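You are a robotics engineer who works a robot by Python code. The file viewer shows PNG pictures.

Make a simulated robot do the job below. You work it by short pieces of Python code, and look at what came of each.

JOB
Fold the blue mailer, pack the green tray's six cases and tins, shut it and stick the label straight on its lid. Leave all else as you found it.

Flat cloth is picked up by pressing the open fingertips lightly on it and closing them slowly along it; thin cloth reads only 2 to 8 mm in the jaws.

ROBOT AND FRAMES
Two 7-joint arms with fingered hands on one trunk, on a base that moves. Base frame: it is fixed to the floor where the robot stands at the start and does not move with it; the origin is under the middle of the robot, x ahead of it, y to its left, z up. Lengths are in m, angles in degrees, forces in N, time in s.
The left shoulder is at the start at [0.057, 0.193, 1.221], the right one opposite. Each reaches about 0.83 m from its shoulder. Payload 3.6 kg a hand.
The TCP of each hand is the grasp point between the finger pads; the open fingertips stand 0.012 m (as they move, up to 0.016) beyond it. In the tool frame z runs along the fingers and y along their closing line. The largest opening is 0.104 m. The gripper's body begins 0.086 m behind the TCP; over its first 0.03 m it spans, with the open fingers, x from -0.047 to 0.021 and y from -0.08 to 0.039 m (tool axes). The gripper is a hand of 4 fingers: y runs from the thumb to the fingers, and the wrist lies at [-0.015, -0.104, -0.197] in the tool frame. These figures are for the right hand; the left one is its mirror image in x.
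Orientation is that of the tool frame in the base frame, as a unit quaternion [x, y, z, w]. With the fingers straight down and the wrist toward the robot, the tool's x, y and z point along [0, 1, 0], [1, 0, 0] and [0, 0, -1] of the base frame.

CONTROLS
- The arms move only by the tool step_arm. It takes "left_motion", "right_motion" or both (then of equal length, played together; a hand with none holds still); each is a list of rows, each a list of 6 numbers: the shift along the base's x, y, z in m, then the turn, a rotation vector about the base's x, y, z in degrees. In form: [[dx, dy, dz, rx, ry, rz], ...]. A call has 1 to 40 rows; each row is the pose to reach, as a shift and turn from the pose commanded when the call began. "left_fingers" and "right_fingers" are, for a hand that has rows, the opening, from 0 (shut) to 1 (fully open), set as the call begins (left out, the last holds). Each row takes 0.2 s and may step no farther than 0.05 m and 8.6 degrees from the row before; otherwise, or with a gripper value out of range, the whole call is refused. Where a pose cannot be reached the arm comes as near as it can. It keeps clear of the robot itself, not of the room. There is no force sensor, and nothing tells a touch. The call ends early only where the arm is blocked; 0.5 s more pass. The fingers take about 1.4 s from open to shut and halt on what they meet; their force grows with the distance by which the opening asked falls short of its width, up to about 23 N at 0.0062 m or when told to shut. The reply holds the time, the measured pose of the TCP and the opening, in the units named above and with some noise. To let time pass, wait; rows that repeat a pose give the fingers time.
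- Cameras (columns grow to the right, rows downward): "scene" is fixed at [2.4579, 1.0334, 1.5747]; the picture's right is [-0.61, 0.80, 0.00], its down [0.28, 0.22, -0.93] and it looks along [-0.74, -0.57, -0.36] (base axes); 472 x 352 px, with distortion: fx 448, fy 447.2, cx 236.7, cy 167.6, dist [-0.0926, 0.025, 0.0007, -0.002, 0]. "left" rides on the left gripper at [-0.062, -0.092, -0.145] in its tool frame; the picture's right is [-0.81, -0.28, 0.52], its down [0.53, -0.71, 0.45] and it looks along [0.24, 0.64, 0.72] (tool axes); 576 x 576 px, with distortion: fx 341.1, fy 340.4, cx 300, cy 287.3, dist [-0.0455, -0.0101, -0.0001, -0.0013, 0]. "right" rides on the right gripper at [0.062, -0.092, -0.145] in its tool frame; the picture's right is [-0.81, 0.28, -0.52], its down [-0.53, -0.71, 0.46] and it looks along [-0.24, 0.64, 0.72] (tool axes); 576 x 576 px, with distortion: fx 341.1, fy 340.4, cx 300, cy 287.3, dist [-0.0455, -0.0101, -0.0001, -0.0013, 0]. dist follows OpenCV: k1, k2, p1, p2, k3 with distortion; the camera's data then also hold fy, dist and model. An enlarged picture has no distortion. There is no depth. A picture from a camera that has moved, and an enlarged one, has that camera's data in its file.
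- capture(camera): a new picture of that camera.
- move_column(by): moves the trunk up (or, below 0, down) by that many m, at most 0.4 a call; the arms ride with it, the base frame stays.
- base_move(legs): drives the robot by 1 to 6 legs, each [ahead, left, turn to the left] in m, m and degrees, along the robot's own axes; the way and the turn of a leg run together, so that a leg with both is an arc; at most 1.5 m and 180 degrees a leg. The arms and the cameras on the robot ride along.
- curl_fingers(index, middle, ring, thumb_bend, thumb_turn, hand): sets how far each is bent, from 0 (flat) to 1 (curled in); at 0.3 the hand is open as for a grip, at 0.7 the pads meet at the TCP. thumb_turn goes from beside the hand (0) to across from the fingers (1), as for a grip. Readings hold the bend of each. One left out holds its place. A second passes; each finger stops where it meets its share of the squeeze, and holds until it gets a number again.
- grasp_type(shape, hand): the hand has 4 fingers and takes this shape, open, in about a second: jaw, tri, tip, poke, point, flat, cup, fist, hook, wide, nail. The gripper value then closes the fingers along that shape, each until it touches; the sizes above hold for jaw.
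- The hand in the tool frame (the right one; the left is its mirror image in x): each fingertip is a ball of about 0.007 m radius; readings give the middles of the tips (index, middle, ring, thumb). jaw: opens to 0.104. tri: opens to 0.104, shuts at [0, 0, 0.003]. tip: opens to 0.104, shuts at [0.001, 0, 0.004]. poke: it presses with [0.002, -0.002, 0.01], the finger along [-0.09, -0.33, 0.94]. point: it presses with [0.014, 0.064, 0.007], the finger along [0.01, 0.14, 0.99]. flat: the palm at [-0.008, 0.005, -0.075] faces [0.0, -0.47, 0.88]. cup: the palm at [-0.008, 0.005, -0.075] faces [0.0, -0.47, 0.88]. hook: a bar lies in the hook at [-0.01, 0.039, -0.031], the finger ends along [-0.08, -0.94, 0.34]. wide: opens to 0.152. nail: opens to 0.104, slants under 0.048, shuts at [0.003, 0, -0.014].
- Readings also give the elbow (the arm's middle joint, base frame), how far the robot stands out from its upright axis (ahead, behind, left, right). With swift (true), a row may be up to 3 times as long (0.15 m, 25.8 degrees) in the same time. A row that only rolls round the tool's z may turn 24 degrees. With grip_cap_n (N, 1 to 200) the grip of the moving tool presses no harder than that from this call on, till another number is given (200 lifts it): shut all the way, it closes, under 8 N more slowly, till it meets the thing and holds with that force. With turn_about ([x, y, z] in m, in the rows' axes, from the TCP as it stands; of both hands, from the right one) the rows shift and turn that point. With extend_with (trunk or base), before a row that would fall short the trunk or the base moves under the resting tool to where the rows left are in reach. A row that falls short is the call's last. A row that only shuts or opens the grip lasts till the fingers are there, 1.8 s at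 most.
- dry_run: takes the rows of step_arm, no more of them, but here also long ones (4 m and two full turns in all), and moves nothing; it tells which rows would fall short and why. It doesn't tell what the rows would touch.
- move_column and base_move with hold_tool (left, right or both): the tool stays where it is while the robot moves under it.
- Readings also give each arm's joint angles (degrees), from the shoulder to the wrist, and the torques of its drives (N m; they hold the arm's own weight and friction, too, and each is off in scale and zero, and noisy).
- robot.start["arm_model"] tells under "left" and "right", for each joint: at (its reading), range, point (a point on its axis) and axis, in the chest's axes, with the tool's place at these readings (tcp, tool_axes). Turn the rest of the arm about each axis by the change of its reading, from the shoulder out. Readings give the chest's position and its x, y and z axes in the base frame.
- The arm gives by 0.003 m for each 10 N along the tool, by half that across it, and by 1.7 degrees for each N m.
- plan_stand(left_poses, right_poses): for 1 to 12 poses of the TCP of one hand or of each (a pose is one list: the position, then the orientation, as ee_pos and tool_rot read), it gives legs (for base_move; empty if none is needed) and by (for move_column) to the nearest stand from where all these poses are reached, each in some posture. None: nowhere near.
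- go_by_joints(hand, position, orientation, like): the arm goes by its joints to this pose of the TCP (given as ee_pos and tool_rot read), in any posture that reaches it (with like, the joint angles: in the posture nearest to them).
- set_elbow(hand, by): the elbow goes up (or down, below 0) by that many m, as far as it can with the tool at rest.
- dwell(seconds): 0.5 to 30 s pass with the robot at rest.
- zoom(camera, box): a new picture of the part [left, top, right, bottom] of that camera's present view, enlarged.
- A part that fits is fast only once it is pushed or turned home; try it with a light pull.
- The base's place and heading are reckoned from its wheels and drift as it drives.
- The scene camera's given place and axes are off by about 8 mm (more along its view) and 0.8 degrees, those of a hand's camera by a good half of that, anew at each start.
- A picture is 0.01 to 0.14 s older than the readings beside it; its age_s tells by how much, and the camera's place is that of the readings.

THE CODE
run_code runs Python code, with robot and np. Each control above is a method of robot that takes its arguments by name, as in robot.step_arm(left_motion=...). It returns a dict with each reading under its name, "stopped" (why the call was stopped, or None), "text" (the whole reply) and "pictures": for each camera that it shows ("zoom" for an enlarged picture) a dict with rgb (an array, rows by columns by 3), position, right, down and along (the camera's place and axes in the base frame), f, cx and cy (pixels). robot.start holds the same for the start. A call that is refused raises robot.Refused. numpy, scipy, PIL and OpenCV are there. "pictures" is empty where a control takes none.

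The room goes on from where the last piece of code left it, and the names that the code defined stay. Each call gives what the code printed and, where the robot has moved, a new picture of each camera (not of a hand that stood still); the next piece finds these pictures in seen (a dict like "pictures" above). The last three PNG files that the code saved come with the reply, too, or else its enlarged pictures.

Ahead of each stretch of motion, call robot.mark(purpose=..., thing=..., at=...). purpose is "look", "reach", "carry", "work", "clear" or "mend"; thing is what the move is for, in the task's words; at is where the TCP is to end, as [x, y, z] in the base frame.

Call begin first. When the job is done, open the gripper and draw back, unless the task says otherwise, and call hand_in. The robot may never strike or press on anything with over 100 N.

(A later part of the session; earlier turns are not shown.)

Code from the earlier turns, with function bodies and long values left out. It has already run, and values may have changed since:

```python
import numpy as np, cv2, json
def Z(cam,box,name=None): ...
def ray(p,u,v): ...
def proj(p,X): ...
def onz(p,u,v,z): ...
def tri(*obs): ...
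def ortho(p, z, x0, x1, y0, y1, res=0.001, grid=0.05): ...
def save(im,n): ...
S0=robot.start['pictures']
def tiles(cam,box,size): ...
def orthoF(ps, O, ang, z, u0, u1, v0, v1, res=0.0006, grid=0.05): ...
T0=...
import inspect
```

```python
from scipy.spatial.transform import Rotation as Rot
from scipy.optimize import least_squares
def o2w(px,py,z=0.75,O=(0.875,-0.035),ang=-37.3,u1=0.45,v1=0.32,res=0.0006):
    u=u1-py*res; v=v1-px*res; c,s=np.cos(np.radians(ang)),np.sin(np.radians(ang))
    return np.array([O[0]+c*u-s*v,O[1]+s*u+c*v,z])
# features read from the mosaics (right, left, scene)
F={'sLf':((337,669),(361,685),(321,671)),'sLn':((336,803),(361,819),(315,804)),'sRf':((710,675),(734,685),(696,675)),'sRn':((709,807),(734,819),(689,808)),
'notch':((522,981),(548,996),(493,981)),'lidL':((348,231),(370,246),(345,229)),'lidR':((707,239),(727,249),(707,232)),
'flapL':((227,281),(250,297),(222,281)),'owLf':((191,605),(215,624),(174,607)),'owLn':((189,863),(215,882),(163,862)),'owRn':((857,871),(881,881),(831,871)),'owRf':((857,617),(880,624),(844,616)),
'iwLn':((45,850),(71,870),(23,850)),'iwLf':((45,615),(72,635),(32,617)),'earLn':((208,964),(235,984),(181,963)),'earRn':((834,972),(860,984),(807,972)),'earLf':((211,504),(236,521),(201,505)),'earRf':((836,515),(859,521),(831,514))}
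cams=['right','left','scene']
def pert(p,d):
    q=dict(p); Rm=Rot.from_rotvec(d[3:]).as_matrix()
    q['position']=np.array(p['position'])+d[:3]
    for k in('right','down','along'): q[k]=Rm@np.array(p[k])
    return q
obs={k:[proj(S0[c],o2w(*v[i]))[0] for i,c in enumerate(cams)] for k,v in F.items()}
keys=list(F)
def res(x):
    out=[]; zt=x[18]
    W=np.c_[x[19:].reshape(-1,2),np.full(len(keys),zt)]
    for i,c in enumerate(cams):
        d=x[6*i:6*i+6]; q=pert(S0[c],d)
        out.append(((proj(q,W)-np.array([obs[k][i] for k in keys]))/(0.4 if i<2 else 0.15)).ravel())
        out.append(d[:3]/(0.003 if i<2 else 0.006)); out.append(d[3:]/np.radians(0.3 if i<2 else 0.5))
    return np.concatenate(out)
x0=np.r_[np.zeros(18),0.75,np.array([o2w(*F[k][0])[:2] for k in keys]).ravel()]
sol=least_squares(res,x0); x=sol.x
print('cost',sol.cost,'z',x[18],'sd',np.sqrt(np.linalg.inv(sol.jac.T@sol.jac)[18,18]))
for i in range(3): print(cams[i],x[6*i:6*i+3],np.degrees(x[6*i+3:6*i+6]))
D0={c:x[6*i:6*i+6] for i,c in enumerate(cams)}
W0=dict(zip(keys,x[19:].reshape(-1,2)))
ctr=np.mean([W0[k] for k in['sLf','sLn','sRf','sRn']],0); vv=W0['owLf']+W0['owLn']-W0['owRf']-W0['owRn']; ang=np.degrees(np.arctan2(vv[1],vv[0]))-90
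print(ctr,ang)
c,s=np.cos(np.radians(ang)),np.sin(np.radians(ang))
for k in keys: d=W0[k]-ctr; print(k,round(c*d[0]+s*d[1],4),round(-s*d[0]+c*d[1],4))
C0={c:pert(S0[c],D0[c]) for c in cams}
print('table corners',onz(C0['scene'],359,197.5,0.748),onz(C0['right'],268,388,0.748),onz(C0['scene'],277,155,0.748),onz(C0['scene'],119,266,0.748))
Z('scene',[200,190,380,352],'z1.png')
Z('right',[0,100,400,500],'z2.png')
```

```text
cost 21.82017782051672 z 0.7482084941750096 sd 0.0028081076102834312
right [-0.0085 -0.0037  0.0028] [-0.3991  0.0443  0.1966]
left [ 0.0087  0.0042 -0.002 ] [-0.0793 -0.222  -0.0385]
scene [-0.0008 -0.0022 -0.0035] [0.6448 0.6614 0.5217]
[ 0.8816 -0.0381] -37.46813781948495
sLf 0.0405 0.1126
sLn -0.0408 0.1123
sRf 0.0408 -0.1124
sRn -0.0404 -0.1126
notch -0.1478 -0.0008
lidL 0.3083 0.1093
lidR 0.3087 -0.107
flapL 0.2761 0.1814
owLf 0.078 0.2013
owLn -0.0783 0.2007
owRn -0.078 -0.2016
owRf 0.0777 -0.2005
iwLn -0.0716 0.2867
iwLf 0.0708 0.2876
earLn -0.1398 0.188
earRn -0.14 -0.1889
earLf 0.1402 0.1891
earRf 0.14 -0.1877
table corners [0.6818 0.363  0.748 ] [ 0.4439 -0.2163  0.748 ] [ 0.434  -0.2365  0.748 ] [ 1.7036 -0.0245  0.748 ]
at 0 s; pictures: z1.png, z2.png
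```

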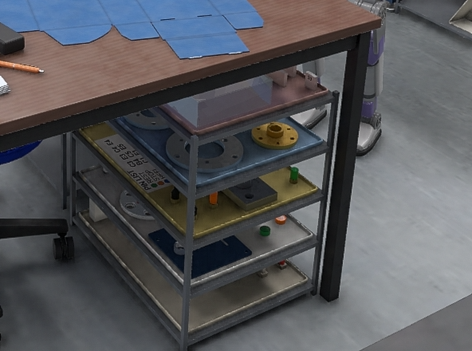

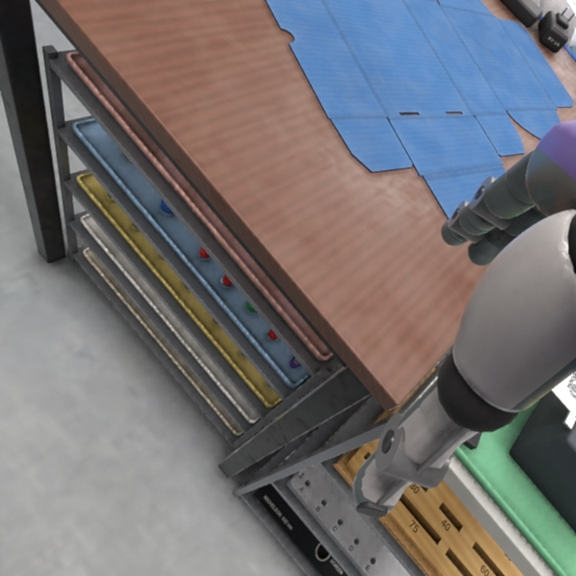

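```python
AM=robot.start['arm_model']
ST=dict(robot.start)
def fk(h,q,st=None,full=False):
    st=st or ST; m=AM[h]
    R=np.eye(3);t=np.zeros(3);pts=[]
    for i in range(7):
        a=np.array(m['axis'][i]);a=a/np.linalg.norm(a);p=np.array(m['point'][i])
        pts.append(R@p+t)
        Ri=Rot.from_rotvec(a*np.radians(q[i]-m['at'][i])).as_matrix()
        t=R@(p-Ri@p)+t; R=R@Ri
    C=np.array(st['chest axes']).T; c=np.array(st['chest position'])
    P_=C@(R@np.array(m['tcp'])+t)+c; Rm=C@R@np.array(m['tool_axes']).T
    if full: return P_,Rm,np.array(pts)@C.T+c
    return P_,Rm
def ik(h,P_,Rm,q0=None,st=None):
    m=AM[h]; rg=np.array(m['range']); q0=np.array(m['at'] if q0 is None else q0,float)
    def f(q):
        p,R=fk(h,q,st); return np.r_[(p-P_)*1000,Rot.from_matrix(R@Rm.T).as_rotvec()*300,(q-q0)*0.01]
    s=least_squares(f,np.clip(q0,rg[:,0]+2.1,rg[:,1]-2.1),bounds=(rg[:,0]+2,rg[:,1]-2))
    return s.x,np.linalg.norm(s.fun[:3]),np.degrees(np.linalg.norm(s.fun[3:6])/300)
R0=np.array([[0,1,0],[1,0,0],[0,0,-1.]]).T
def Rz(a): return Rot.from_euler('z',a,degrees=True).as_matrix()
def Ry(a): return Rot.from_euler('y',a,degrees=True).as_matrix()
def Rx(a): return Rot.from_euler('x',a,degrees=True).as_matrix()
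def ori(yaw=0,pitch=0,roll=0):
    # pitch>0: fingers point forward (away from the wrist); roll about the yawed forward axis
    return Rz(yaw)@Rx(roll)@Ry(-pitch)@R0
for h in('left','right'): print(fk(h,ST[h+'_joint angles'],full=True)[0],ST[h+'_ee_pos'],fk(h,ST[h+'_joint angles'],full=True)[2][3],ST[h+'_elbow'])
p=Z('scene',[300,170,380,260],'z1.png')
for d in(0.48,0.56,0.62):
    print('--',d)
    for nm,(u,v,z,yaw,pit) in {'frontscoop':(-0.11,-0.03,0.79,0,35),'hold':(0,0,0.76,0,0),'hold20':(0,0,0.76,30,20),'wing':(0,-0.25,0.79,90,35),'wingtop':(0,-0.06,0.93,90,0),'lock':(0,-0.11,0.79,90,0),'bear':(0.11,-0.15,0.79,90,35),'bear60':(0.12,-0.16,0.79,60,35),'back':(0.12,-0.13,0.8,0,0),'lidtop':(0.13,-0.03,1.0,0,40),'lidfar':(0.3,-0.1,0.8,0,30)}.items():
        q,e,a=ik('right',np.array([d+u,v,z]),ori(yaw,pit)); print(nm,np.round(q),round(e,1),round(a,1),fk('right',q,full=True)[2][3])
```

```text
[0.4659 0.1244 0.9336] [0.4644, 0.1259, 0.9327] [0.1744 0.2412 0.9352] [0.1727, 0.241, 0.9353]
[ 0.3911 -0.1535  0.9374] [0.3911, -0.1528, 0.9374] [ 0.1115 -0.245   0.9171] [0.1125, -0.2437, 0.9163]
-- 0.48
frontscoop [ 13.  22. -56. 113. -66. -60.  80.] 0.0 0.0 [ 0.0215 -0.2903  0.9255]
hold [ 32.  -4. -30.  94. -18. -71.  31.] 0.0 0.0 [ 0.1278 -0.1596  0.9181]
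hold20 [ 25.  11. -29.  99.  10. -38.   1.] 0.0 0.0 [ 0.0918 -0.2375  0.9131]
wing [  71.   23.   27.   12.   52. -107. -127.] 1.1 0.2 [ 0.2836 -0.3255  1.0497]
wingtop [  57.    5.  -10.   95.   51. -112.  -57.] 0.0 0.0 [ 0.2525 -0.2148  0.9774]
lock [ 47.   9.  -8.  80.  49. -97. -77.] 0.0 0.0 [ 0.2089 -0.2397  0.9512]
bear [  77.   13.    5.   11.   71.  -91. -119.] 35.5 5.0 [ 0.318  -0.2675  1.0643]
bear60 [  59.    6.   28.   42.   62.  -79. -101.] 0.0 0.0 [ 0.2595 -0.2383  0.9865]
back [ 49.   4. -14.  81.   1. -69.  14.] 0.0 0.0 [ 0.2167 -0.2083  0.9522]
lidtop [ 44.  -0. -28. 108. -28. -58.  32.] 0.0 0.0 [ 0.1913 -0.1783  0.9387]
lidfar [ 80.  -3. -45.  11. -58. -11. 102.] 16.0 0.2 [ 0.3273 -0.1543  1.0678]
-- 0.56
frontscoop [ 18.  14. -45. 105. -58. -49.  72.] 0.0 0.0 [ 0.0492 -0.251   0.9135]
hold [ 45.  -7. -25.  75. -14. -65.  29.] 0.0 0.0 [ 0.1962 -0.1431  0.9453]
hold20 [ 38.   6. -27.  82.  19. -36.  -8.] 0.0 0.0 [ 0.1607 -0.2146  0.9264]
wing [  75.   22.    5.   11.   72.  -99. -122.] 40.0 5.7 [ 0.3011 -0.315   1.0667]
wingtop [  70.    1.   -8.   69.   46. -106.  -68.] 0.0 0.0 [ 0.3045 -0.1967  1.0292]
lock [ 65.   4.  -4.  50.  43. -91. -89.] 0.0 0.0 [ 0.2863 -0.214   1.0087]
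bear [  80.   13.   -7.   11.   81.  -83. -116.] 79.6 11.2 [ 0.3281 -0.2596  1.0786]
bear60 [  76.   11.   19.   11.   69.  -66. -112.] 30.0 3.8 [ 0.3174 -0.2615  1.0607]
back [ 66.   1. -13.  51.   2. -56.  12.] 0.0 0.0 [ 0.29   -0.1903  1.0119]
lidtop [ 55.  -3. -24.  88. -25. -49.  33.] 0.0 0.0 [ 0.2442 -0.1637  0.9719]
lidfar [ 82.  -4. -32.  11. -56.  -9.  87.] 85.8 1.1 [ 0.3356 -0.1587  1.0821]
-- 0.62
frontscoop [ 23.   8. -37.  97. -54. -42.  65.] 0.0 0.0 [ 0.0796 -0.2175  0.9098]
hold [ 57. -10. -23.  55. -12. -57.  29.] 0.0 0.0 [ 0.2512 -0.1299  0.9839]
hold20 [ 48.   2. -24.  65.  26. -32. -17.] 0.0 0.0 [ 0.2146 -0.1931  0.9505]
wing [  78.   22.   -4.   11.   80.  -93. -120.] 70.6 10.1 [ 0.3111 -0.307   1.0772]
wingtop [ 86.  -2.  -3.  38.  39. -96. -81.] 0.0 0.0 [ 0.3469 -0.1806  1.1031]
lock [  86.    2.   -2.   11.   41.  -76. -102.] 13.9 1.9 [ 0.347  -0.2036  1.1029]
bear [  82.   12.  -12.   11.   86.  -78. -115.] 114.4 15.8 [ 0.3339 -0.2539  1.0875]
bear60 [  79.   10.    5.   11.   81.  -59. -109.] 66.2 8.0 [ 0.3256 -0.2531  1.0713]
back [ 86.  -3. -16.  11.   7. -36.  10.] 16.0 1.4 [ 0.3475 -0.1692  1.1065]
lidtop [ 65.  -6. -21.  69. -26. -41.  35.] 0.0 0.0 [ 0.2847 -0.1522  1.0101]
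lidfar [ 83.  -5.  -7.  11. -65.  -6.  71.] 139.3 1.9 [ 0.3401 -0.1614  1.0908]
at 0 s; pictures: z1.png
```

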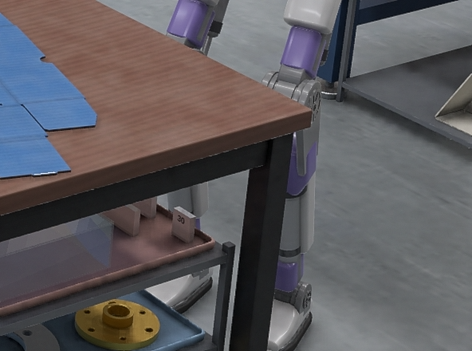

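```python
print('toe',onz(p,290,350,0),onz(p,200,312,0),onz(p,305,312,0.0))
def quat(Rm): return Rot.from_matrix(Rm).as_quat()
def pose(P_,Rm): return [float(a) for a in P_]+[float(a) for a in quat(Rm)]
for x in (0.62,0.68,0.72,0.76,0.8,0.85):
    r=robot.plan_stand(right_poses=[pose([x,-0.19,0.77],ori(0,0))])
    print(x,r['text'])
for x in (0.70,0.76,0.82,0.9):
    r=robot.dry_run(right_motion=[[x-0.3911,-0.04,0.77-0.9374,0,0,0]])
    print(x,r['text'])
```

```text
toe [0.0536 0.1496 0.    ] [ 0.0357 -0.0222  0.    ] [-0.074   0.1216  0.    ]
0.62 legs: []
by: -0.1
0.68 legs: []
by: -0.2
0.72 legs: [[0.15, 0.0, 0.0]]
by: 0.0
0.76 legs: [[0.15, 0.0, 0.0]]
by: -0.1
0.8 legs: [[0.15, 0.0, 0.0]]
by: -0.2
0.85 legs: [[0.225, 0.0, 0.0]]
by: -0.1
0.7 every row is in reach
right fingertips at the last pose, as now bent (base frame): [[0.758, -0.187, 0.767], [0.759, -0.204, 0.766], [0.759, -0.221, 0.77], [0.641, -0.193, 0.768]]
0.76 right hand would fall short: row 1 (row 1: the arm is stretched; short by 0.048 m and 0.0 degrees; the last pose is in reach with the trunk moved by -0.1 m; with extend_with the robot looks for a place from which the rows are in reach)
right fingertips at the last pose, as now bent (base frame): [[0.818, -0.187, 0.767], [0.819, -0.204, 0.766], [0.819, -0.221, 0.77], [0.701, -0.193, 0.768]]
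0.82 right hand would fall short: row 1 (row 1: the arm is stretched; short by 0.104 m and 0.0 degrees; the last pose is in reach with the trunk moved by -0.3 m; with extend_with the robot looks for a place from which the rows are in reach)
right fingertips at the last pose, as now bent (base frame): [[0.878, -0.187, 0.767], [0.879, -0.204, 0.766], [0.879, -0.221, 0.77], [0.761, -0.193, 0.768]]
0.9 right hand would fall short: row 1 (row 1: the arm is stretched; short by 0.179 m and 0.0 degrees; no clear posture reaches the last pose from here; it does with the base 0.2 m ahead and 0.0 to the left and the trunk moved by -0.15; with extend_with the robot looks for a place from which the rows are in reach)
right fingertips at the last pose, as now bent (base frame): [[0.958, -0.187, 0.767], [0.959, -0.204, 0.766], [0.959, -0.221, 0.77], [0.841, -0.193, 0.768]]
at 0 s; pictures: scene
```

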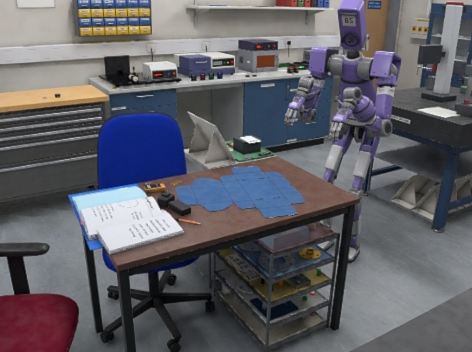

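```python
def ZC(cam,box,name=None):
    return pert(Z(cam,box,name),D0[cam])
pa=ZC('scene',[180,105,284,183]); pb=ZC('right',[330,330,530,530])
def big(p,n,s=2,step=50):
    im=cv2.resize(p['rgb'],None,fx=s,fy=s,interpolation=cv2.INTER_CUBIC)
    h,w=p['rgb'].shape[:2]
    for x in range(0,w,step):
        cv2.putText(im,str(x),(int(x*s),10),cv2.FONT_HERSHEY_SIMPLEX,0.35,(255,255,0),1)
        for y in range(0,h,step): cv2.drawMarker(im,(int((x+.5)*s),int((y+.5)*s)),(255,255,0),cv2.MARKER_CROSS,5,1)
    for y in range(0,h,step): cv2.putText(im,str(y),(0,int(y*s)),cv2.FONT_HERSHEY_SIMPLEX,0.35,(255,255,0),1)
    save(im,n)
big(pa,'z1.png'); big(pb,'z2.png')
```

```text
at 0 s; pictures: z1.png, z2.png
```

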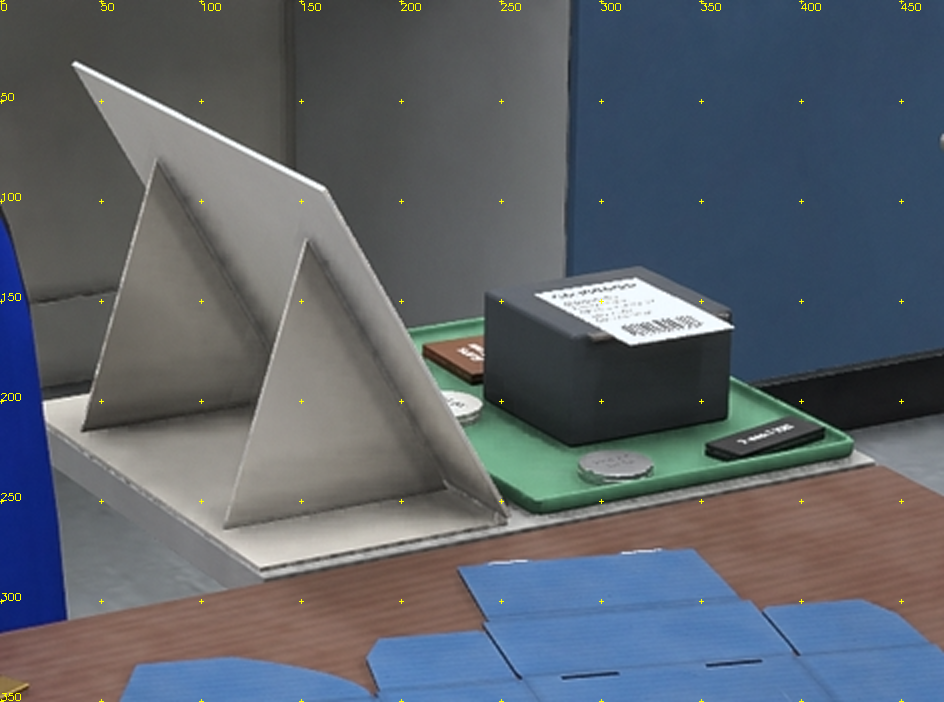

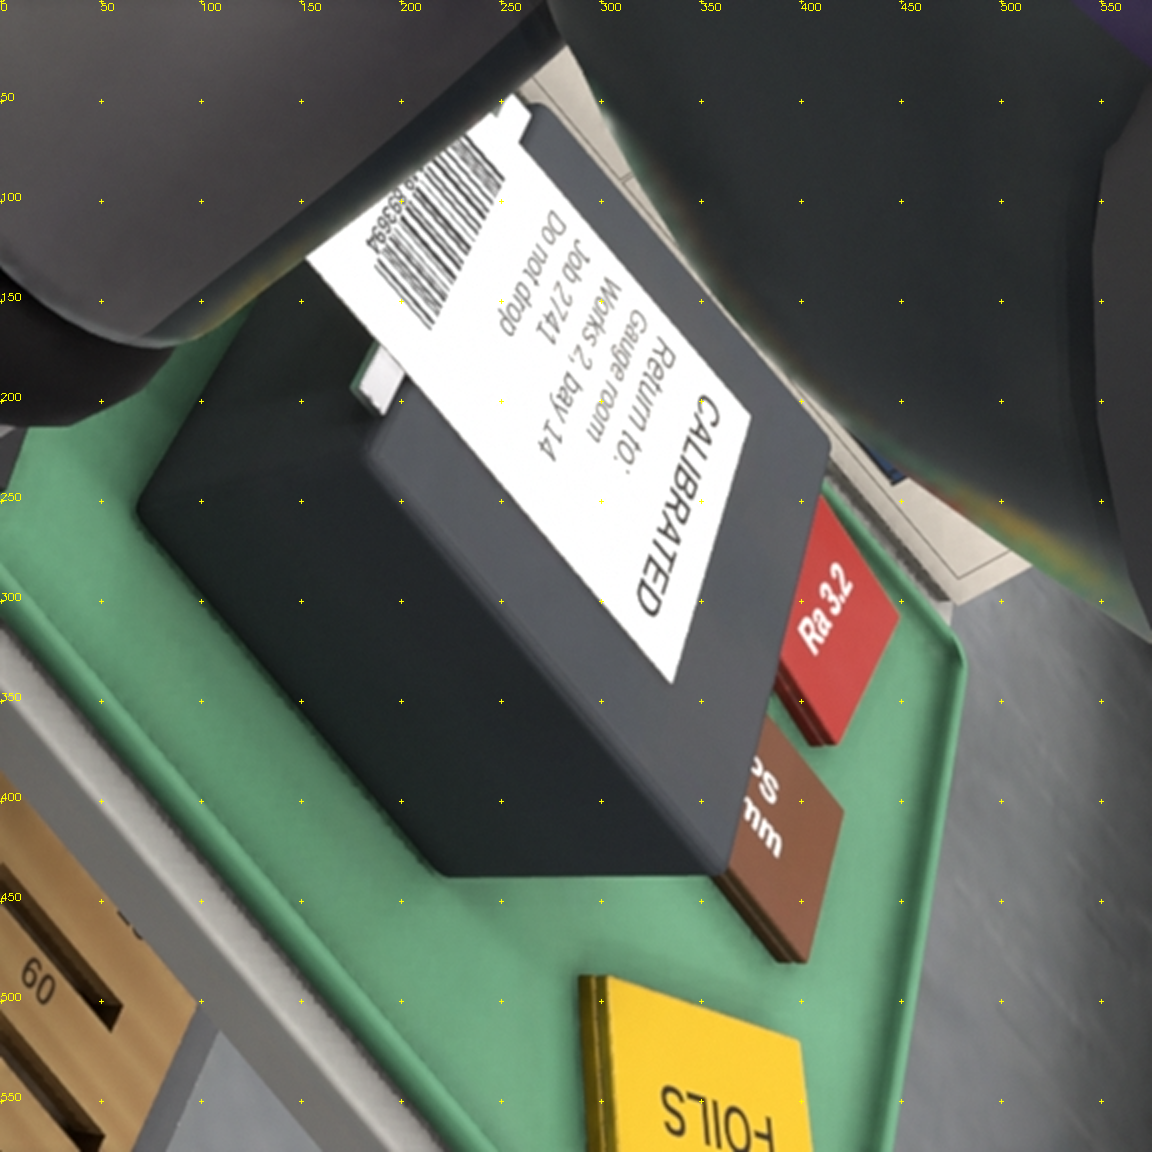

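```python
TO=np.array([0.444,-0.216]); TA=-22.3
def tab(X):
    c,s=np.cos(np.radians(TA)),np.sin(np.radians(TA)); d=np.array(X[:2])-TO
    return np.array([c*d[0]+s*d[1],-s*d[0]+c*d[1],X[2]])
for nm,a,b in [('lab back far',(267.5,146),(375,207)),('lab back near',(318,139),(335,342)),('lab front near',(366,163.5),(153,128)),('disp base front near',(364,210),(68,255)),('disp top back near',(321,133),(361,437)),('brown',(211,172),(421,405))]:
    X,e=tri((pa,*a),(pb,*b)); print(nm,tab(X),e)
for zt in (0.745,):
  for nm,a in [('easel foot near',(253,261)),('cart far L',(131,289)),('cart near L',(437,231)),('tray far L',(268,255)),('tray near L',(426,226)),('tin',(307,235)),('black',(383,222)),('easel far R',(22,207))]:
    print(nm,tab(onz(pa,*a,zt)))
for b in (-0.02,-0.04):
    o,d=ray(pa,163,94); o2=tab(o); d2=tab(o+d)-o2; print('easel top L',o2+d2*(b-o2[1])/d2[1])
print('blank',tab(np.r_[ctr,0.748]))
print('table far L',tab(onz(C0['scene'],119,266,0.748)),'near L',tab(onz(C0['scene'],359,197.5,0.748)))
print('robot',tab(np.array([0.0017,-0.0026,0])))
```

```text
lab back far [ 0.1519 -0.1845  0.8275] [0.0013, 0.0013]
lab back near [ 0.076  -0.186   0.8264] [0.0009, 0.0009]
lab front near [ 0.0751 -0.0734  0.8252] [0.0006, 0.0006]
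disp base front near [ 0.0548 -0.1058  0.7519] [0.0003, 0.0003]
disp top back near [ 0.0553 -0.212   0.8247] [0.001, 0.001]
brown [ 0.1639 -0.3113  0.7588] [0.0011, 0.0011]
easel foot near [ 0.2646 -0.0233  0.745 ]
cart far L [ 0.435  -0.0071  0.745 ]
cart near L [ 0.0066 -0.0116  0.745 ]
tray far L [ 0.2382 -0.0332  0.745 ]
tray near L [ 0.0081 -0.0337  0.745 ]
tin [ 0.159  -0.0734  0.745 ]
black [ 0.0479 -0.0715  0.745 ]
easel far R [ 0.428  -0.3328  0.745 ]
easel top L [ 0.3869 -0.02    0.9668]
easel top L [ 0.3765 -0.04    0.9605]
blank [0.3373 0.3307 0.748 ]
table far L [1.0927 0.6551 0.748 ] near L [0.0003 0.6259 0.748 ]
robot [-0.4902  0.0296  0.    ]
at 0 s; pictures: none, as the robot has not moved
```

```python
def untab(a,b,z=0):
    c,s=np.cos(np.radians(TA)),np.sin(np.radians(TA)); return np.array([TO[0]+c*a-s*b,TO[1]+s*a+c*b,z])
LOG=[]
def upd(r):
    global ST
    for k,v in r.items():
        if k not in('pictures','text'): ST[k]=v
    LOG.append({k:v for k,v in r.items() if k!='pictures'})
    if r.get('stopped'): print('STOPPED',r['stopped'])
    return r
def leg_to(xy,hd):
    x,y,h=ST['robot x, y, heading']; th=np.radians(hd-h)
    d=Rz(-h)[:2,:2]@(np.array(xy[:2])-[x,y])
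    V=np.eye(2) if abs(th)<1e-3 else np.array([[np.sin(th),-(1-np.cos(th))],[1-np.cos(th),np.sin(th)]])/th
    a=np.linalg.solve(V,d); return [float(a[0]),float(a[1]),float(hd-h)]
goal=untab(-0.27,0.36); lg=leg_to(goal,TA); print(goal,lg)
robot.mark(purpose='reach',thing='blue mailer',at=[float(a) for a in untab(0.194,0.486,0.933)])
r=upd(robot.base_move(legs=[lg])); print(r['text'])
```

```text
[0.3308 0.2195 0.    ] [0.28144217411622063, 0.28359093908432337, -22.2]
time: 3.4
left_ee_pos: [0.8009, 0.1697, 0.9336]
left_tool_rot: [0.825, 0.566, 0.0, 0.0]
left_opening: 0.1036
left_shape: jaw
left_bend: [0.3, 0.3, 0.3, 0.3, 0.97]
left_fingertips: [[-0.0061, 0.0577, 0.003], [0.0112, 0.0585, 0.0033], [0.0277, 0.0597, 0.0], [-0.0003, -0.0594, 0.0021]]
left_joint angles: [40.3, 10.8, -17.7, 126.7, 3.8, -104.5, 21.3]
left_joint torques: [8.0, 0.28, 1.98, 4.29, -0.25, 0.59, -0.01]
left_elbow: [0.5735, 0.3847, 0.9329]
right_ee_pos: [0.6319, -0.0614, 0.9361]
right_tool_rot: [0.825, 0.565, 0.0, 0.0]
right_opening: 0.1037
right_shape: jaw
right_bend: [0.3, 0.3, 0.3, 0.3, 0.97]
right_fingertips: [[0.0063, 0.0592, 0.0036], [-0.0105, 0.0591, 0.0031], [-0.0289, 0.0591, -0.0002], [-0.0009, -0.0588, 0.0018]]
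right_joint angles: [28.0, 10.5, -11.2, 143.0, 3.0, -109.4, 16.0]
right_joint torques: [7.54, 0.78, 1.14, 4.59, -0.27, 0.7, 0.02]
right_elbow: [0.336, -0.0469, 0.9184]
trunk travel left (down, up): [-0.45, 0.086]
robot x, y, heading: [0.3239, 0.2158, -21.0]
stands out: [0.542, 0.26, 0.304, 0.302]
chest position: [0.3581, 0.2076, 1.2292]
chest axes: [[0.8573, -0.3318, -0.3937], [0.3608, 0.9326, -0.0002], [0.3672, -0.1419, 0.9192]]
at 3 s; pictures: scene, right, left
```

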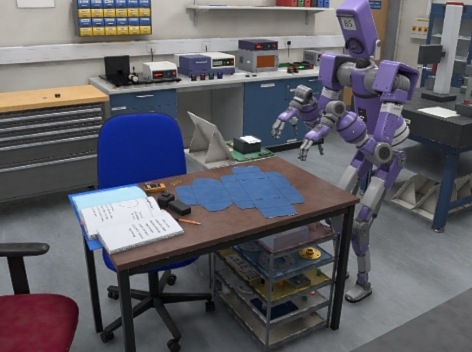

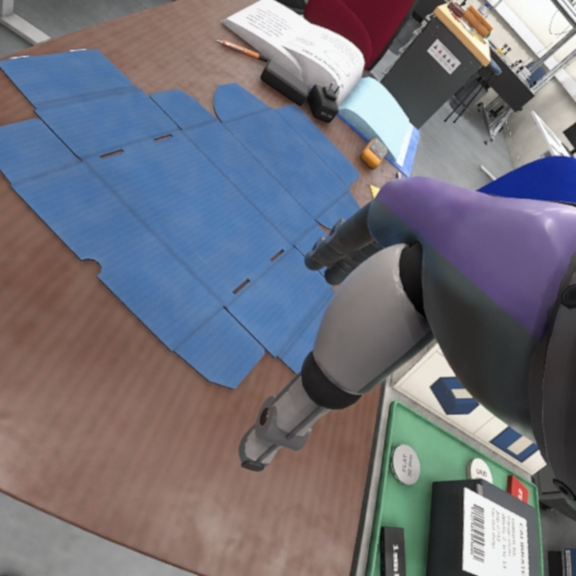

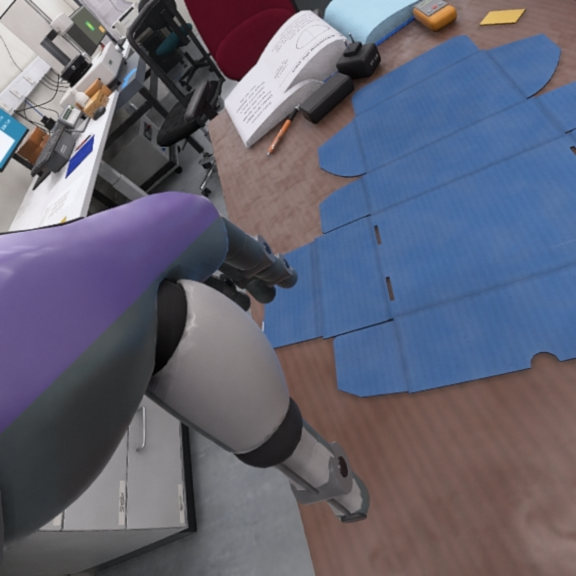

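```python
Z('right',[385,330,555,500],'z1.png')
Z('right',[370,396,550,576],'z2.png')
T1={'right':tiles('right',[0,40,370,395],130),'left':tiles('left',[255,25,576,405],130)}
print(len(T1['right']),len(T1['left']))
print({k:v for k,v in T1['right'][0].items() if k!='rgb'}); print({k:v for k,v in T1['right'][-1].items() if k!='rgb'}); print({k:v for k,v in seen['right'].items() if k!='rgb'})
save(orthoF(T1['right'],ctr,ang,0.748,-0.2,0.42,-0.32,0.32,0.0006),'z3.png')
```

```text
16 12
{'position': array([0.5706, 0.029 , 1.0822]), 'right': array([-0.0346, -0.8543,  0.5187]), 'down': array([-0.8572, -0.2415, -0.4548]), 'along': array([ 0.5138, -0.4604, -0.724 ]), 'f': 1245.4, 'cx': 1206.9, 'cy': 1005.8, 'age_s': 0.037}
{'position': array([0.5706, 0.029 , 1.0822]), 'right': array([-0.0346, -0.8543,  0.5187]), 'down': array([-0.8572, -0.2415, -0.4548]), 'along': array([ 0.5138, -0.4604, -0.724 ]), 'f': 1498.4, 'cx': 265.3, 'cy': 98.5, 'age_s': 0.037}
{'position': array([0.5706, 0.029 , 1.0822]), 'right': array([-0.0346, -0.8543,  0.5187]), 'down': array([-0.8572, -0.2415, -0.4548]), 'along': array([ 0.5138, -0.4604, -0.724 ]), 'f': 341.1, 'cx': 300.0, 'cy': 287.3, 'fy': 340.4, 'dist': array([-0.0455, -0.0101, -0.0001, -0.0013,  0.    ]), 'model': 'radial', 'age_s': 0.037}
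at 3 s; pictures: z1.png, z2.png, z3.png
```

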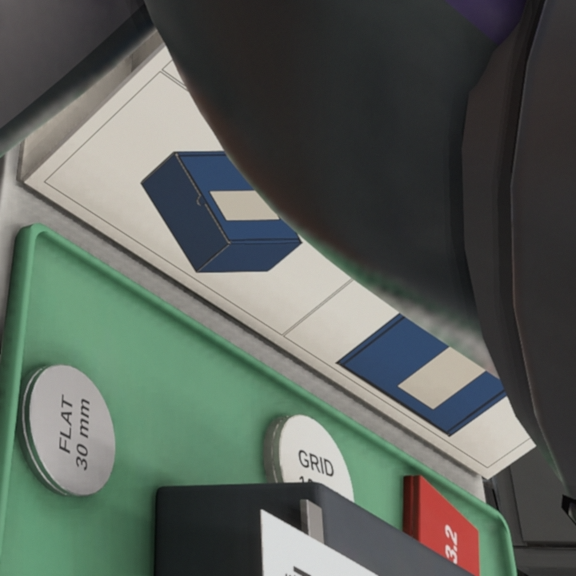

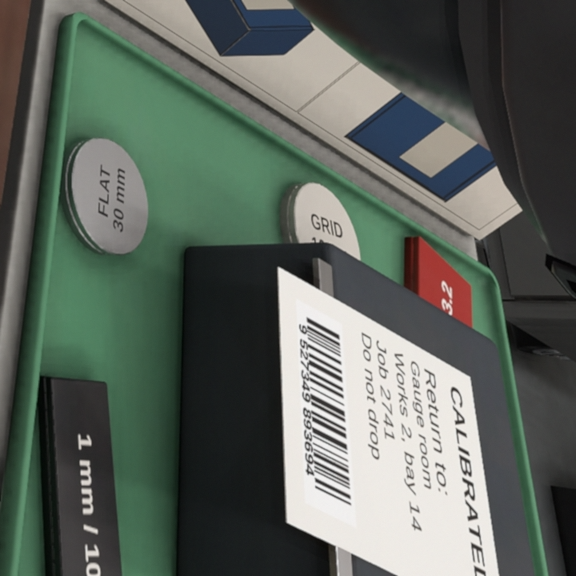

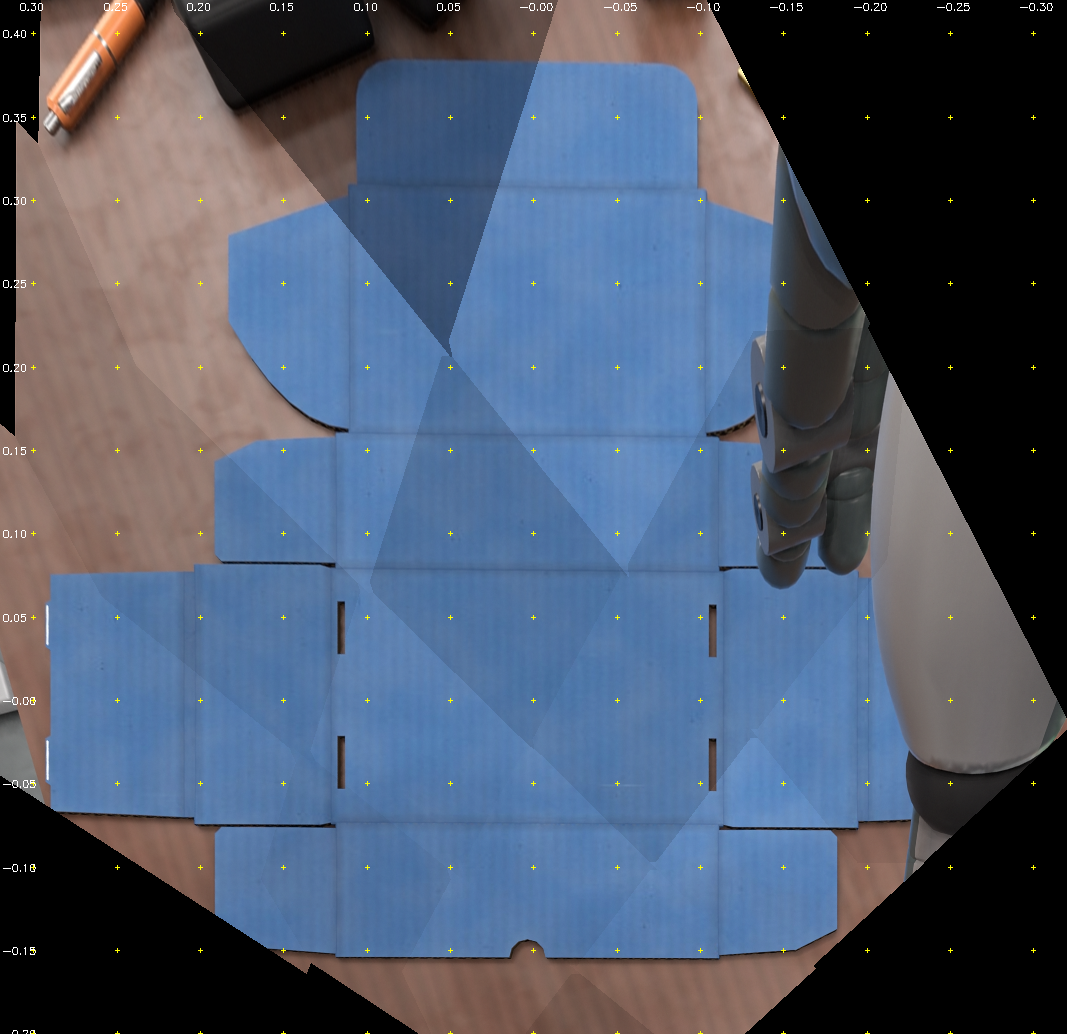

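```python
robot.mark(purpose='reach',thing='blue mailer',at=[0.80,0.17,0.835])
r=upd(robot.move_column(by=-0.1)); print(r['text'])
for c in('right','left'):
    save(robot.capture(camera=c)['pictures'][c]['rgb'],'c_%s.png'%c)
T2={'right':tiles('right',[0,0,400,400],150),'left':tiles('left',[255,0,576,400],150)}
Z('scene',[270,10,440,310],'z1.png');
```

```text
time: 5.2
left_ee_pos: [0.8013, 0.1699, 0.8333]
left_tool_rot: [0.825, 0.565, 0.001, 0.003]
left_opening: 0.1036
left_shape: jaw
left_bend: [0.3, 0.3, 0.3, 0.3, 0.97]
left_fingertips: [[-0.0061, 0.0577, 0.003], [0.0112, 0.0585, 0.0033], [0.0277, 0.0597, 0.0], [-0.0003, -0.0594, 0.0021]]
left_joint angles: [44.5, 6.6, -15.2, 131.4, -0.2, -106.4, 16.5]
left_joint torques: [7.14, 0.31, 1.49, 3.89, -0.22, 0.65, 0.03]
left_elbow: [0.5654, 0.364, 0.8228]
right_ee_pos: [0.616, -0.0565, 0.7991]
right_tool_rot: [0.823, 0.564, -0.034, -0.05]
right_opening: 0.1037
right_shape: jaw
right_bend: [0.3, 0.3, 0.3, 0.3, 0.97]
right_fingertips: [[0.0063, 0.0592, 0.0036], [-0.0105, 0.0591, 0.0031], [-0.0289, 0.0591, -0.0002], [-0.0009, -0.0588, 0.0018]]
right_joint angles: [29.3, 9.6, -10.8, 143.6, 2.3, -110.0, 15.0]
right_joint torques: [5.95, 1.05, 0.8, 4.57, -0.26, 0.73, 0.01]
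right_elbow: [0.3246, -0.0358, 0.8077]
trunk travel left (down, up): [-0.35, 0.186]
robot x, y, heading: [0.3241, 0.2159, -21.0]
stands out: [0.542, 0.273, 0.28, 0.296]
chest position: [0.3812, 0.1997, 1.129]
chest axes: [[0.7953, -0.3078, -0.5222], [0.3609, 0.9326, 0.0], [0.487, -0.1885, 0.8528]]
the right hand was carried 0.017 m aside
at 5 s; pictures: scene, right, left, c_right.png, c_left.png, z1.png
```

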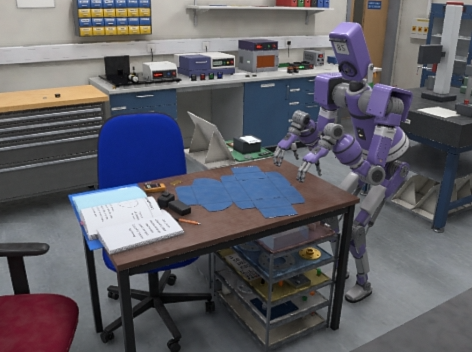

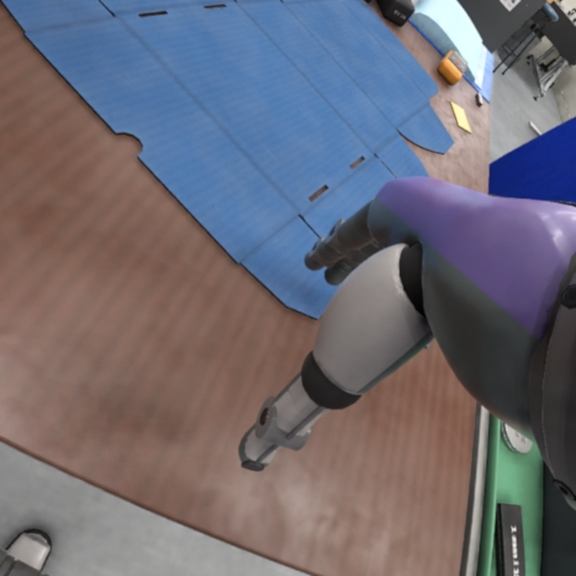

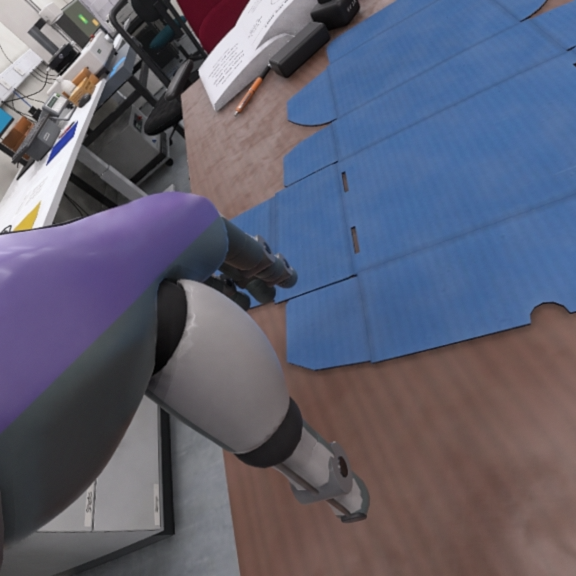

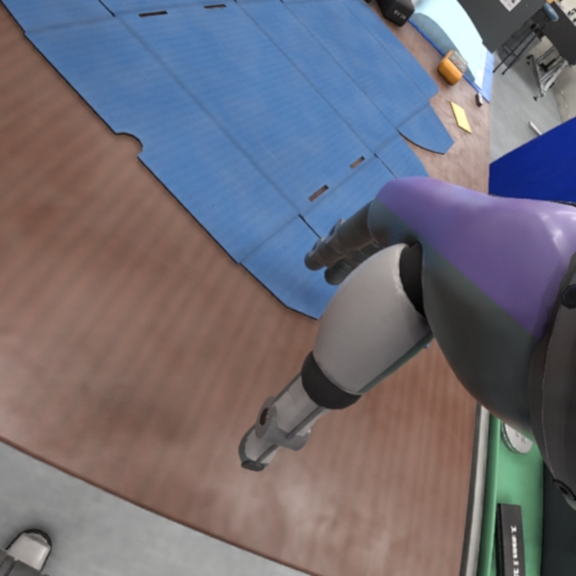

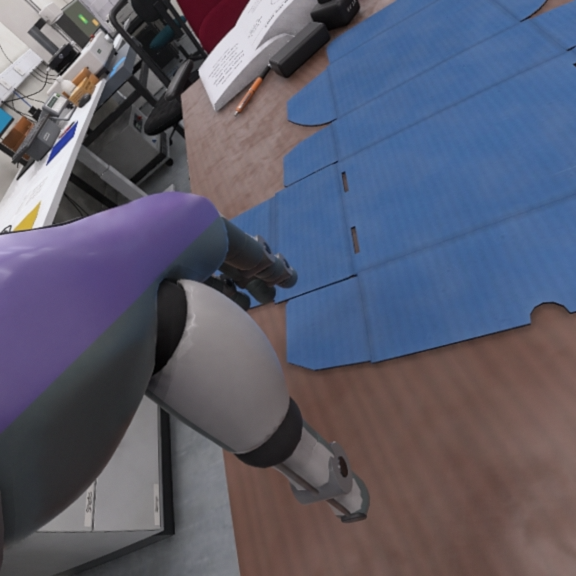

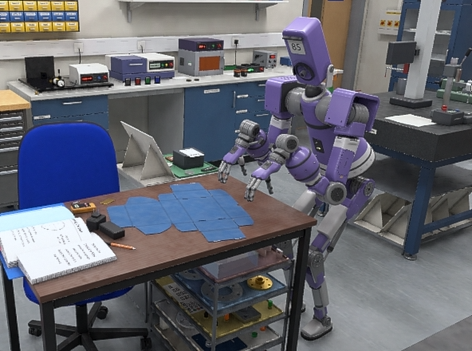

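```python
def mount(p,d):
    # d in camera axes
    q=dict(p); C=np.array([p['right'],p['down'],p['along']]).T
    U,_,Vt=np.linalg.svd(C); C=U@Vt
    q['position']=np.array(p['position'])+C@d[:3]
    C2=C@Rot.from_rotvec(d[3:]).as_matrix()
    q['right'],q['down'],q['along']=C2.T
    return q
DIM=dict(front=0.1566,ear=0.1885,ow=0.078,wing=0.287,s1=0.1102,s2=0.1147,s3=0.0251,s4=0.0561,df=0.179,tuck=0.381,tw=0.102,earin=0.078)
# edges: (axis, sign, dim, range along, outward sign)
EDG=[]
for s in(1,-1):
    EDG+=[('u',-1,'front',sorted((s*0.02,s*0.108)),-1),('v',s,'ear',(-0.134,-0.086),s),('v',s,'ear',(0.086,0.134),s),
          ('v',s,'wing',(-0.018,0.018),s),('v',s,'df',(0.232,0.268),s),('v',s,'tw',(0.315,0.355),s)]
    for t in(1,-1):
        EDG+=[('v',s,'s1',sorted((t*0.03,t*0.052)),s),('v',s,'s2',sorted((t*0.03,t*0.052)),-s),('u',t,'ow',sorted((s*0.193,s*0.198)),t)]
EDG+=[('u',1,'tuck',(-0.075,0.075),1)]
def b2w(B,uv,z):
    c,s=np.cos(B[2]),np.sin(B[2]); uv=np.atleast_2d(uv)
    return np.c_[B[0]+c*uv[:,0]-s*uv[:,1],B[1]+s*uv[:,0]+c*uv[:,1],np.full(len(uv),z)]
def edges(ps,d,B,z,w=0.005,EDG=EDG,step=0.004):
    out=[]; qs=[mount(p,d) for p in ps]
    ts=np.arange(-w-0.002,w+0.002,0.0002)
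    for ei,(ax,sg,nm,rg,o) in enumerate(EDG):
        for a in np.arange(rg[0],rg[1]+1e-6,step):
            c=sg*DIM[nm]+o*ts
            uv=np.c_[c,np.full(len(c),a)] if ax=='u' else np.c_[np.full(len(c),a),c]
            W=b2w(B,uv,z); best=None
            for p,q in zip(ps,qs):
                if ((W[0]-q['position'])@q['along'])<0.05: continue
                px=proj(q,W); h,ww=p['rgb'].shape[:2]
                m=min(px[:,0].min(),px[:,1].min(),ww-1-px[:,0].max(),h-1-px[:,1].max())
                if m>2 and(best is None or m>best[0]): best=(m,p,q,px)
            if best is None: continue
            m,p,q,px=best
            prof=cv2.remap(np.ascontiguousarray(p['rgb']),px[:,0].astype(np.float32)[None],px[:,1].astype(np.float32)[None],cv2.INTER_LINEAR)[0].astype(float)
            bl=prof[:,2]-prof[:,0]
            isb=(bl>45)&(prof[:,1]>prof[:,0]+20)
            k=[i for i in range(7,len(ts)-7) if isb[i-7:i].all() and not isb[i]]
            if not k: continue
            i=min(k,key=lambda i:abs(ts[i]))
            hi=np.median(bl[max(0,i-9):i-3]); lo=bl[i:i+6].min()
            if lo>12: continue
            th=(hi+max(lo,-10))/2
            j=[j for j in range(max(0,i-5),i+5) if bl[j]>=th>bl[j+1]]
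            if not j: continue
            j=j[0]; f=(bl[j]-th)/(bl[j]-bl[j+1]); pp=px[j]*(1-f)+px[j+1]*f
            out.append((ei,(pp[0]-p['cx'])/p['f'],(pp[1]-p['cy'])/p['f']))
    return np.array(out)
def tocam(p,dw):
    C=np.array([p['right'],p['down'],p['along']]); return np.r_[C@dw[:3],C@dw[3:]]
DM={c:tocam(S0[c],D0[c]) for c in('right','left','scene')}
print(DM)
B0=np.array([ctr[0],ctr[1],np.radians(ang)])
VIEWS=[]
for T,bi in((T0,0),(T1,1),(T2,1)):
    for c in T:
        if c=='scene': continue
        e=edges(T[c],DM[c],B0,0.748,w=0.006 if bi else 0.002); VIEWS.append(dict(cam=c,p={k:v for k,v in T[c][0].items() if k!='rgb'},e=e,b=bi,ps=T[c])); print(c,len(e))
DN=[k for k in DIM if k not in('s3','s4','earin')]
def edge_res(p,d,B,z,e,dim,EDG=EDG):
    q=mount(p,d); dr=e[:,1:2]*q['right']+e[:,2:3]*q['down']+q['along']
    W=q['position']+dr*((z-q['position'][2])/dr[:,2:3])
    c,s=np.cos(B[2]),np.sin(B[2]); u=c*(W[:,0]-B[0])+s*(W[:,1]-B[1]); v=-s*(W[:,0]-B[0])+c*(W[:,1]-B[1])
    ei=e[:,0].astype(int)
    isu=np.array([EDG[i][0]=='u' for i in ei]); tg=np.array([EDG[i][1]*dim[EDG[i][2]] for i in ei])
    return np.where(isu,u,v)-tg
def solve_cal(Bs,extra=None):
    nb=len(Bs); nv=len(VIEWS)
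    def f(x):
        dm={'right':x[:6],'left':x[6:12]}; z=x[12]; dim=dict(DIM); dim.update(zip(DN,x[13:13+len(DN)])); o=13+len(DN)
        B=x[o:o+3*nb].reshape(nb,3); nz=x[o+3*nb:].reshape(nv,6); out=[]
        for V,n in zip(VIEWS,nz):
            r=edge_res(V['p'],dm[V['cam']]+n,B[V['b']],z,V['e'],dim)/0.0006
            out.append(r/(1+r*r/2)**0.25); out.append(n[:3]/0.0007); out.append(n[3:]/np.radians(0.12))
        for c in dm: out.append(dm[c][:3]/np.array([0.004,0.004,0.008])); out.append(dm[c][3:]/np.radians(0.4))
        out.append(np.array([(dim['front']-0.1566)/0.002,(dim['ow']-0.078)/0.002]))
        if extra: out.append(extra(dm))
        return np.concatenate(out)
    x0=np.r_[DM['right'],DM['left'],0.748,[DIM[k] for k in DN],np.ravel(Bs),np.zeros(6*nv)]
    s=least_squares(f,x0,x_scale=0.001); x=s.x; sd=np.sqrt(np.diag(np.linalg.inv(s.jac.T@s.jac)))
    DM['right']=x[:6];DM['left']=x[6:12]; DIM.update(zip(DN,x[13:13+len(DN)])); o=13+len(DN)
    print('cost',s.cost,len(s.fun),'z',x[12],sd[12]); 
    for i,c in enumerate(('right','left')): print(c,DM[c][:3],np.degrees(DM[c][3:]),'sd',sd[6*i:6*i+3],np.degrees(sd[6*i+3:6*i+6]))
    print({k:round(float(DIM[k]),4) for k in DN}); B=x[o:o+3*nb].reshape(nb,3); print(B[:,:2],np.degrees(B[:,2]),sd[o:o+3*nb])
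    print(x[o+3*nb:].reshape(nv,6))
    return B,x[12]
Bs,ZB=solve_cal([B0,B0])
for V in VIEWS: V['e']=edges(V['ps'],DM[V['cam']],Bs[V['b']],ZB,w=0.0025)
Bs,ZB=solve_cal(Bs)
```

```text
{'right': array([ 0.0021,  0.0067, -0.0066, -0.0008,  0.003 , -0.0072]), 'left': array([-0.0048, -0.0031,  0.0081,  0.0039, -0.0008, -0.0013]), 'scene': array([-0.0013,  0.0026,  0.0031,  0.0024, -0.0028, -0.0181])}
right 175
left 174
right 177
left 117
right 92
left 66
cost 20.638766302910703 851 z 0.7469565196346285 0.004469863147499451
right [ 0.0014  0.0066 -0.0076] [-0.1468  0.115  -0.497 ] sd [0.003  0.0028 0.0046] [0.1595 0.1477 0.2146]
left [-0.006  -0.0023  0.0101] [ 0.2914  0.1998 -0.1055] sd [0.003  0.0029 0.0047] [0.1623 0.1475 0.2112]
{'front': 0.1575, 'ear': 0.1875, 'ow': 0.078, 'wing': 0.2853, 's1': 0.1096, 's2': 0.1143, 'df': 0.1791, 'tuck': 0.3826, 'tw': 0.1025}
[[ 0.8806 -0.0375]
 [ 0.8762 -0.0368]] [-37.2796 -37.291 ] [0.0056 0.004  0.0051 0.0043 0.0034 0.0049]
[[ 0.0002  0.0003  0.0003 -0.0002  0.0008 -0.    ]
 [ 0.      0.0005  0.0005 -0.0006 -0.0005  0.0006]
 [-0.0001  0.0004 -0.0004 -0.0006 -0.0002  0.0001]
 [ 0.     -0.0004 -0.0002  0.0001  0.0007 -0.0012]
 [-0.     -0.0005  0.      0.0006 -0.0004 -0.0008]
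 [-0.0002 -0.0002 -0.0003  0.001   0.0001  0.0004]]
cost 21.522898644596665 953 z 0.7467802324372339 0.004444737116780554
right [ 0.001   0.0068 -0.0072] [-0.1335  0.113  -0.5054] sd [0.0029 0.0028 0.0045] [0.1588 0.1464 0.2143]
left [-0.0058 -0.0024  0.0107] [ 0.2971  0.2065 -0.1156] sd [0.003  0.0029 0.0046] [0.1616 0.1466 0.2103]
{'front': 0.1573, 'ear': 0.1873, 'ow': 0.0779, 'wing': 0.285, 's1': 0.1095, 's2': 0.1141, 'df': 0.1789, 'tuck': 0.3819, 'tw': 0.1024}
[[ 0.8803 -0.0376]
 [ 0.8757 -0.0364]] [-37.2787 -37.2744] [0.0056 0.004  0.0051 0.0043 0.0034 0.0049]
[[ 0.0003  0.0001  0.0005 -0.0005  0.001   0.    ]
 [ 0.0001  0.0007  0.0004 -0.0007 -0.0005  0.0009]
 [-0.0002  0.0005 -0.0005 -0.0006 -0.0004  0.0001]
 [ 0.      0.0001 -0.0006 -0.0005  0.0008 -0.0012]
 [-0.0001 -0.0004 -0.0001  0.0009 -0.0005 -0.0009]
 [-0.0003 -0.0009  0.0003  0.0017  0.      0.0002]]
at 5 s; pictures: none, as the robot has not moved
```

```python
def toolR(h,st=None): return Rot.from_quat((st or ST)[h+'_tool_rot']).as_matrix()
def tipsW(h,st=None):
    st=st or ST; return np.array(st[h+'_fingertips'])@toolR(h,st).T+np.array(st[h+'_ee_pos'])
MNT={}
for h in('right','left'):
    L=[]
    for st,T in((robot.start,T0),(LOG[0],T1),(LOG[1],T2)):
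        p=T[h][0]; R_=toolR(h,st)
        L.append(np.r_[R_.T@(p['position']-np.array(st[h+'_ee_pos'])),R_.T@p['right'],R_.T@p['down'],R_.T@p['along']])
    print(np.array(L)); m=np.mean(L,0); MNT[h]=dict(position=m[:3],right=m[3:6],down=m[6:9],along=m[9:12])
def toolcam(h,p,d=None):
    q=dict(p); q.update(MNT[h]); return mount(q,DM[h] if d is None else d)
def showtips(h,box,name,s=2):
    p=Z(h,box); q=toolcam(h,p); im=cv2.resize(p['rgb'],None,fx=s,fy=s,interpolation=cv2.INTER_CUBIC)
    im=np.clip((im/255.)**0.7*255,0,255).astype(np.uint8)
    for t in np.array(ST[h+'_fingertips']):
        c=proj(q,t)[0]; dist=(t-q['position'])@q['along']
        cv2.circle(im,(int(c[0]*s),int(c[1]*s)),int(0.007/dist*q['f']*s),(255,255,0),1); cv2.drawMarker(im,(int(c[0]*s),int(c[1]*s)),(255,255,0),cv2.MARKER_CROSS,7,1)
        print(h,c,0.007/dist*q['f'])
    save(im,name); return p
TP={}
TP['rf']=showtips('right',[285,215,381,311],'z1.png',1)
TP['rt']=showtips('right',[215,400,311,496],'z2.png',1)
TP['lf']=showtips('left',[210,230,306,326],'z3.png',1)
```

```text
[[ 0.063  -0.0904 -0.1448 -0.8098  0.2763 -0.5176 -0.5342 -0.7123  0.4554 -0.2428  0.6452  0.7244]
 [ 0.0621 -0.0898 -0.1461 -0.809   0.2765 -0.5187 -0.535  -0.712   0.4548 -0.2436  0.6455  0.724 ]
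 [ 0.0632 -0.0922 -0.1453 -0.8096  0.2737 -0.5192 -0.533  -0.7131  0.4553 -0.2455  0.6455  0.7232]]
[[-0.0645 -0.0895 -0.1466 -0.8108 -0.2753  0.5166  0.5326 -0.7133  0.4556  0.2431  0.6445  0.7249]
 [-0.0616 -0.0909 -0.1444 -0.8091 -0.2774  0.5182  0.5352 -0.7119  0.4546  0.2428  0.6452  0.7245]
 [-0.0617 -0.0919 -0.1456 -0.8107 -0.2771  0.5158  0.5327 -0.7149  0.453   0.2432  0.6421  0.7271]]
right [166.6306 288.0514] 63.01451598946119
right [287.1189 369.4887] 61.99251997303788
right [430.2915 444.3626] 61.41613241134737
right [-151.701  1392.6272] 94.72599382751856
right [ 577.8542 -792.3646] 60.72843682213493
right [ 693.9713 -713.8818] 59.743517402517135
right [ 831.9498 -641.7242] 59.18804038145995
right [271.0712 272.1387] 91.28946626409838
left [489.3672 296.8176] 69.04937257961909
left [354.4492 382.6283] 67.46681380251738
left [209.3596 443.4943] 66.7401908837022
left [ 884.2241 1600.8848] 108.46495253912163
at 5 s; pictures: z1.png, z2.png, z3.png
```

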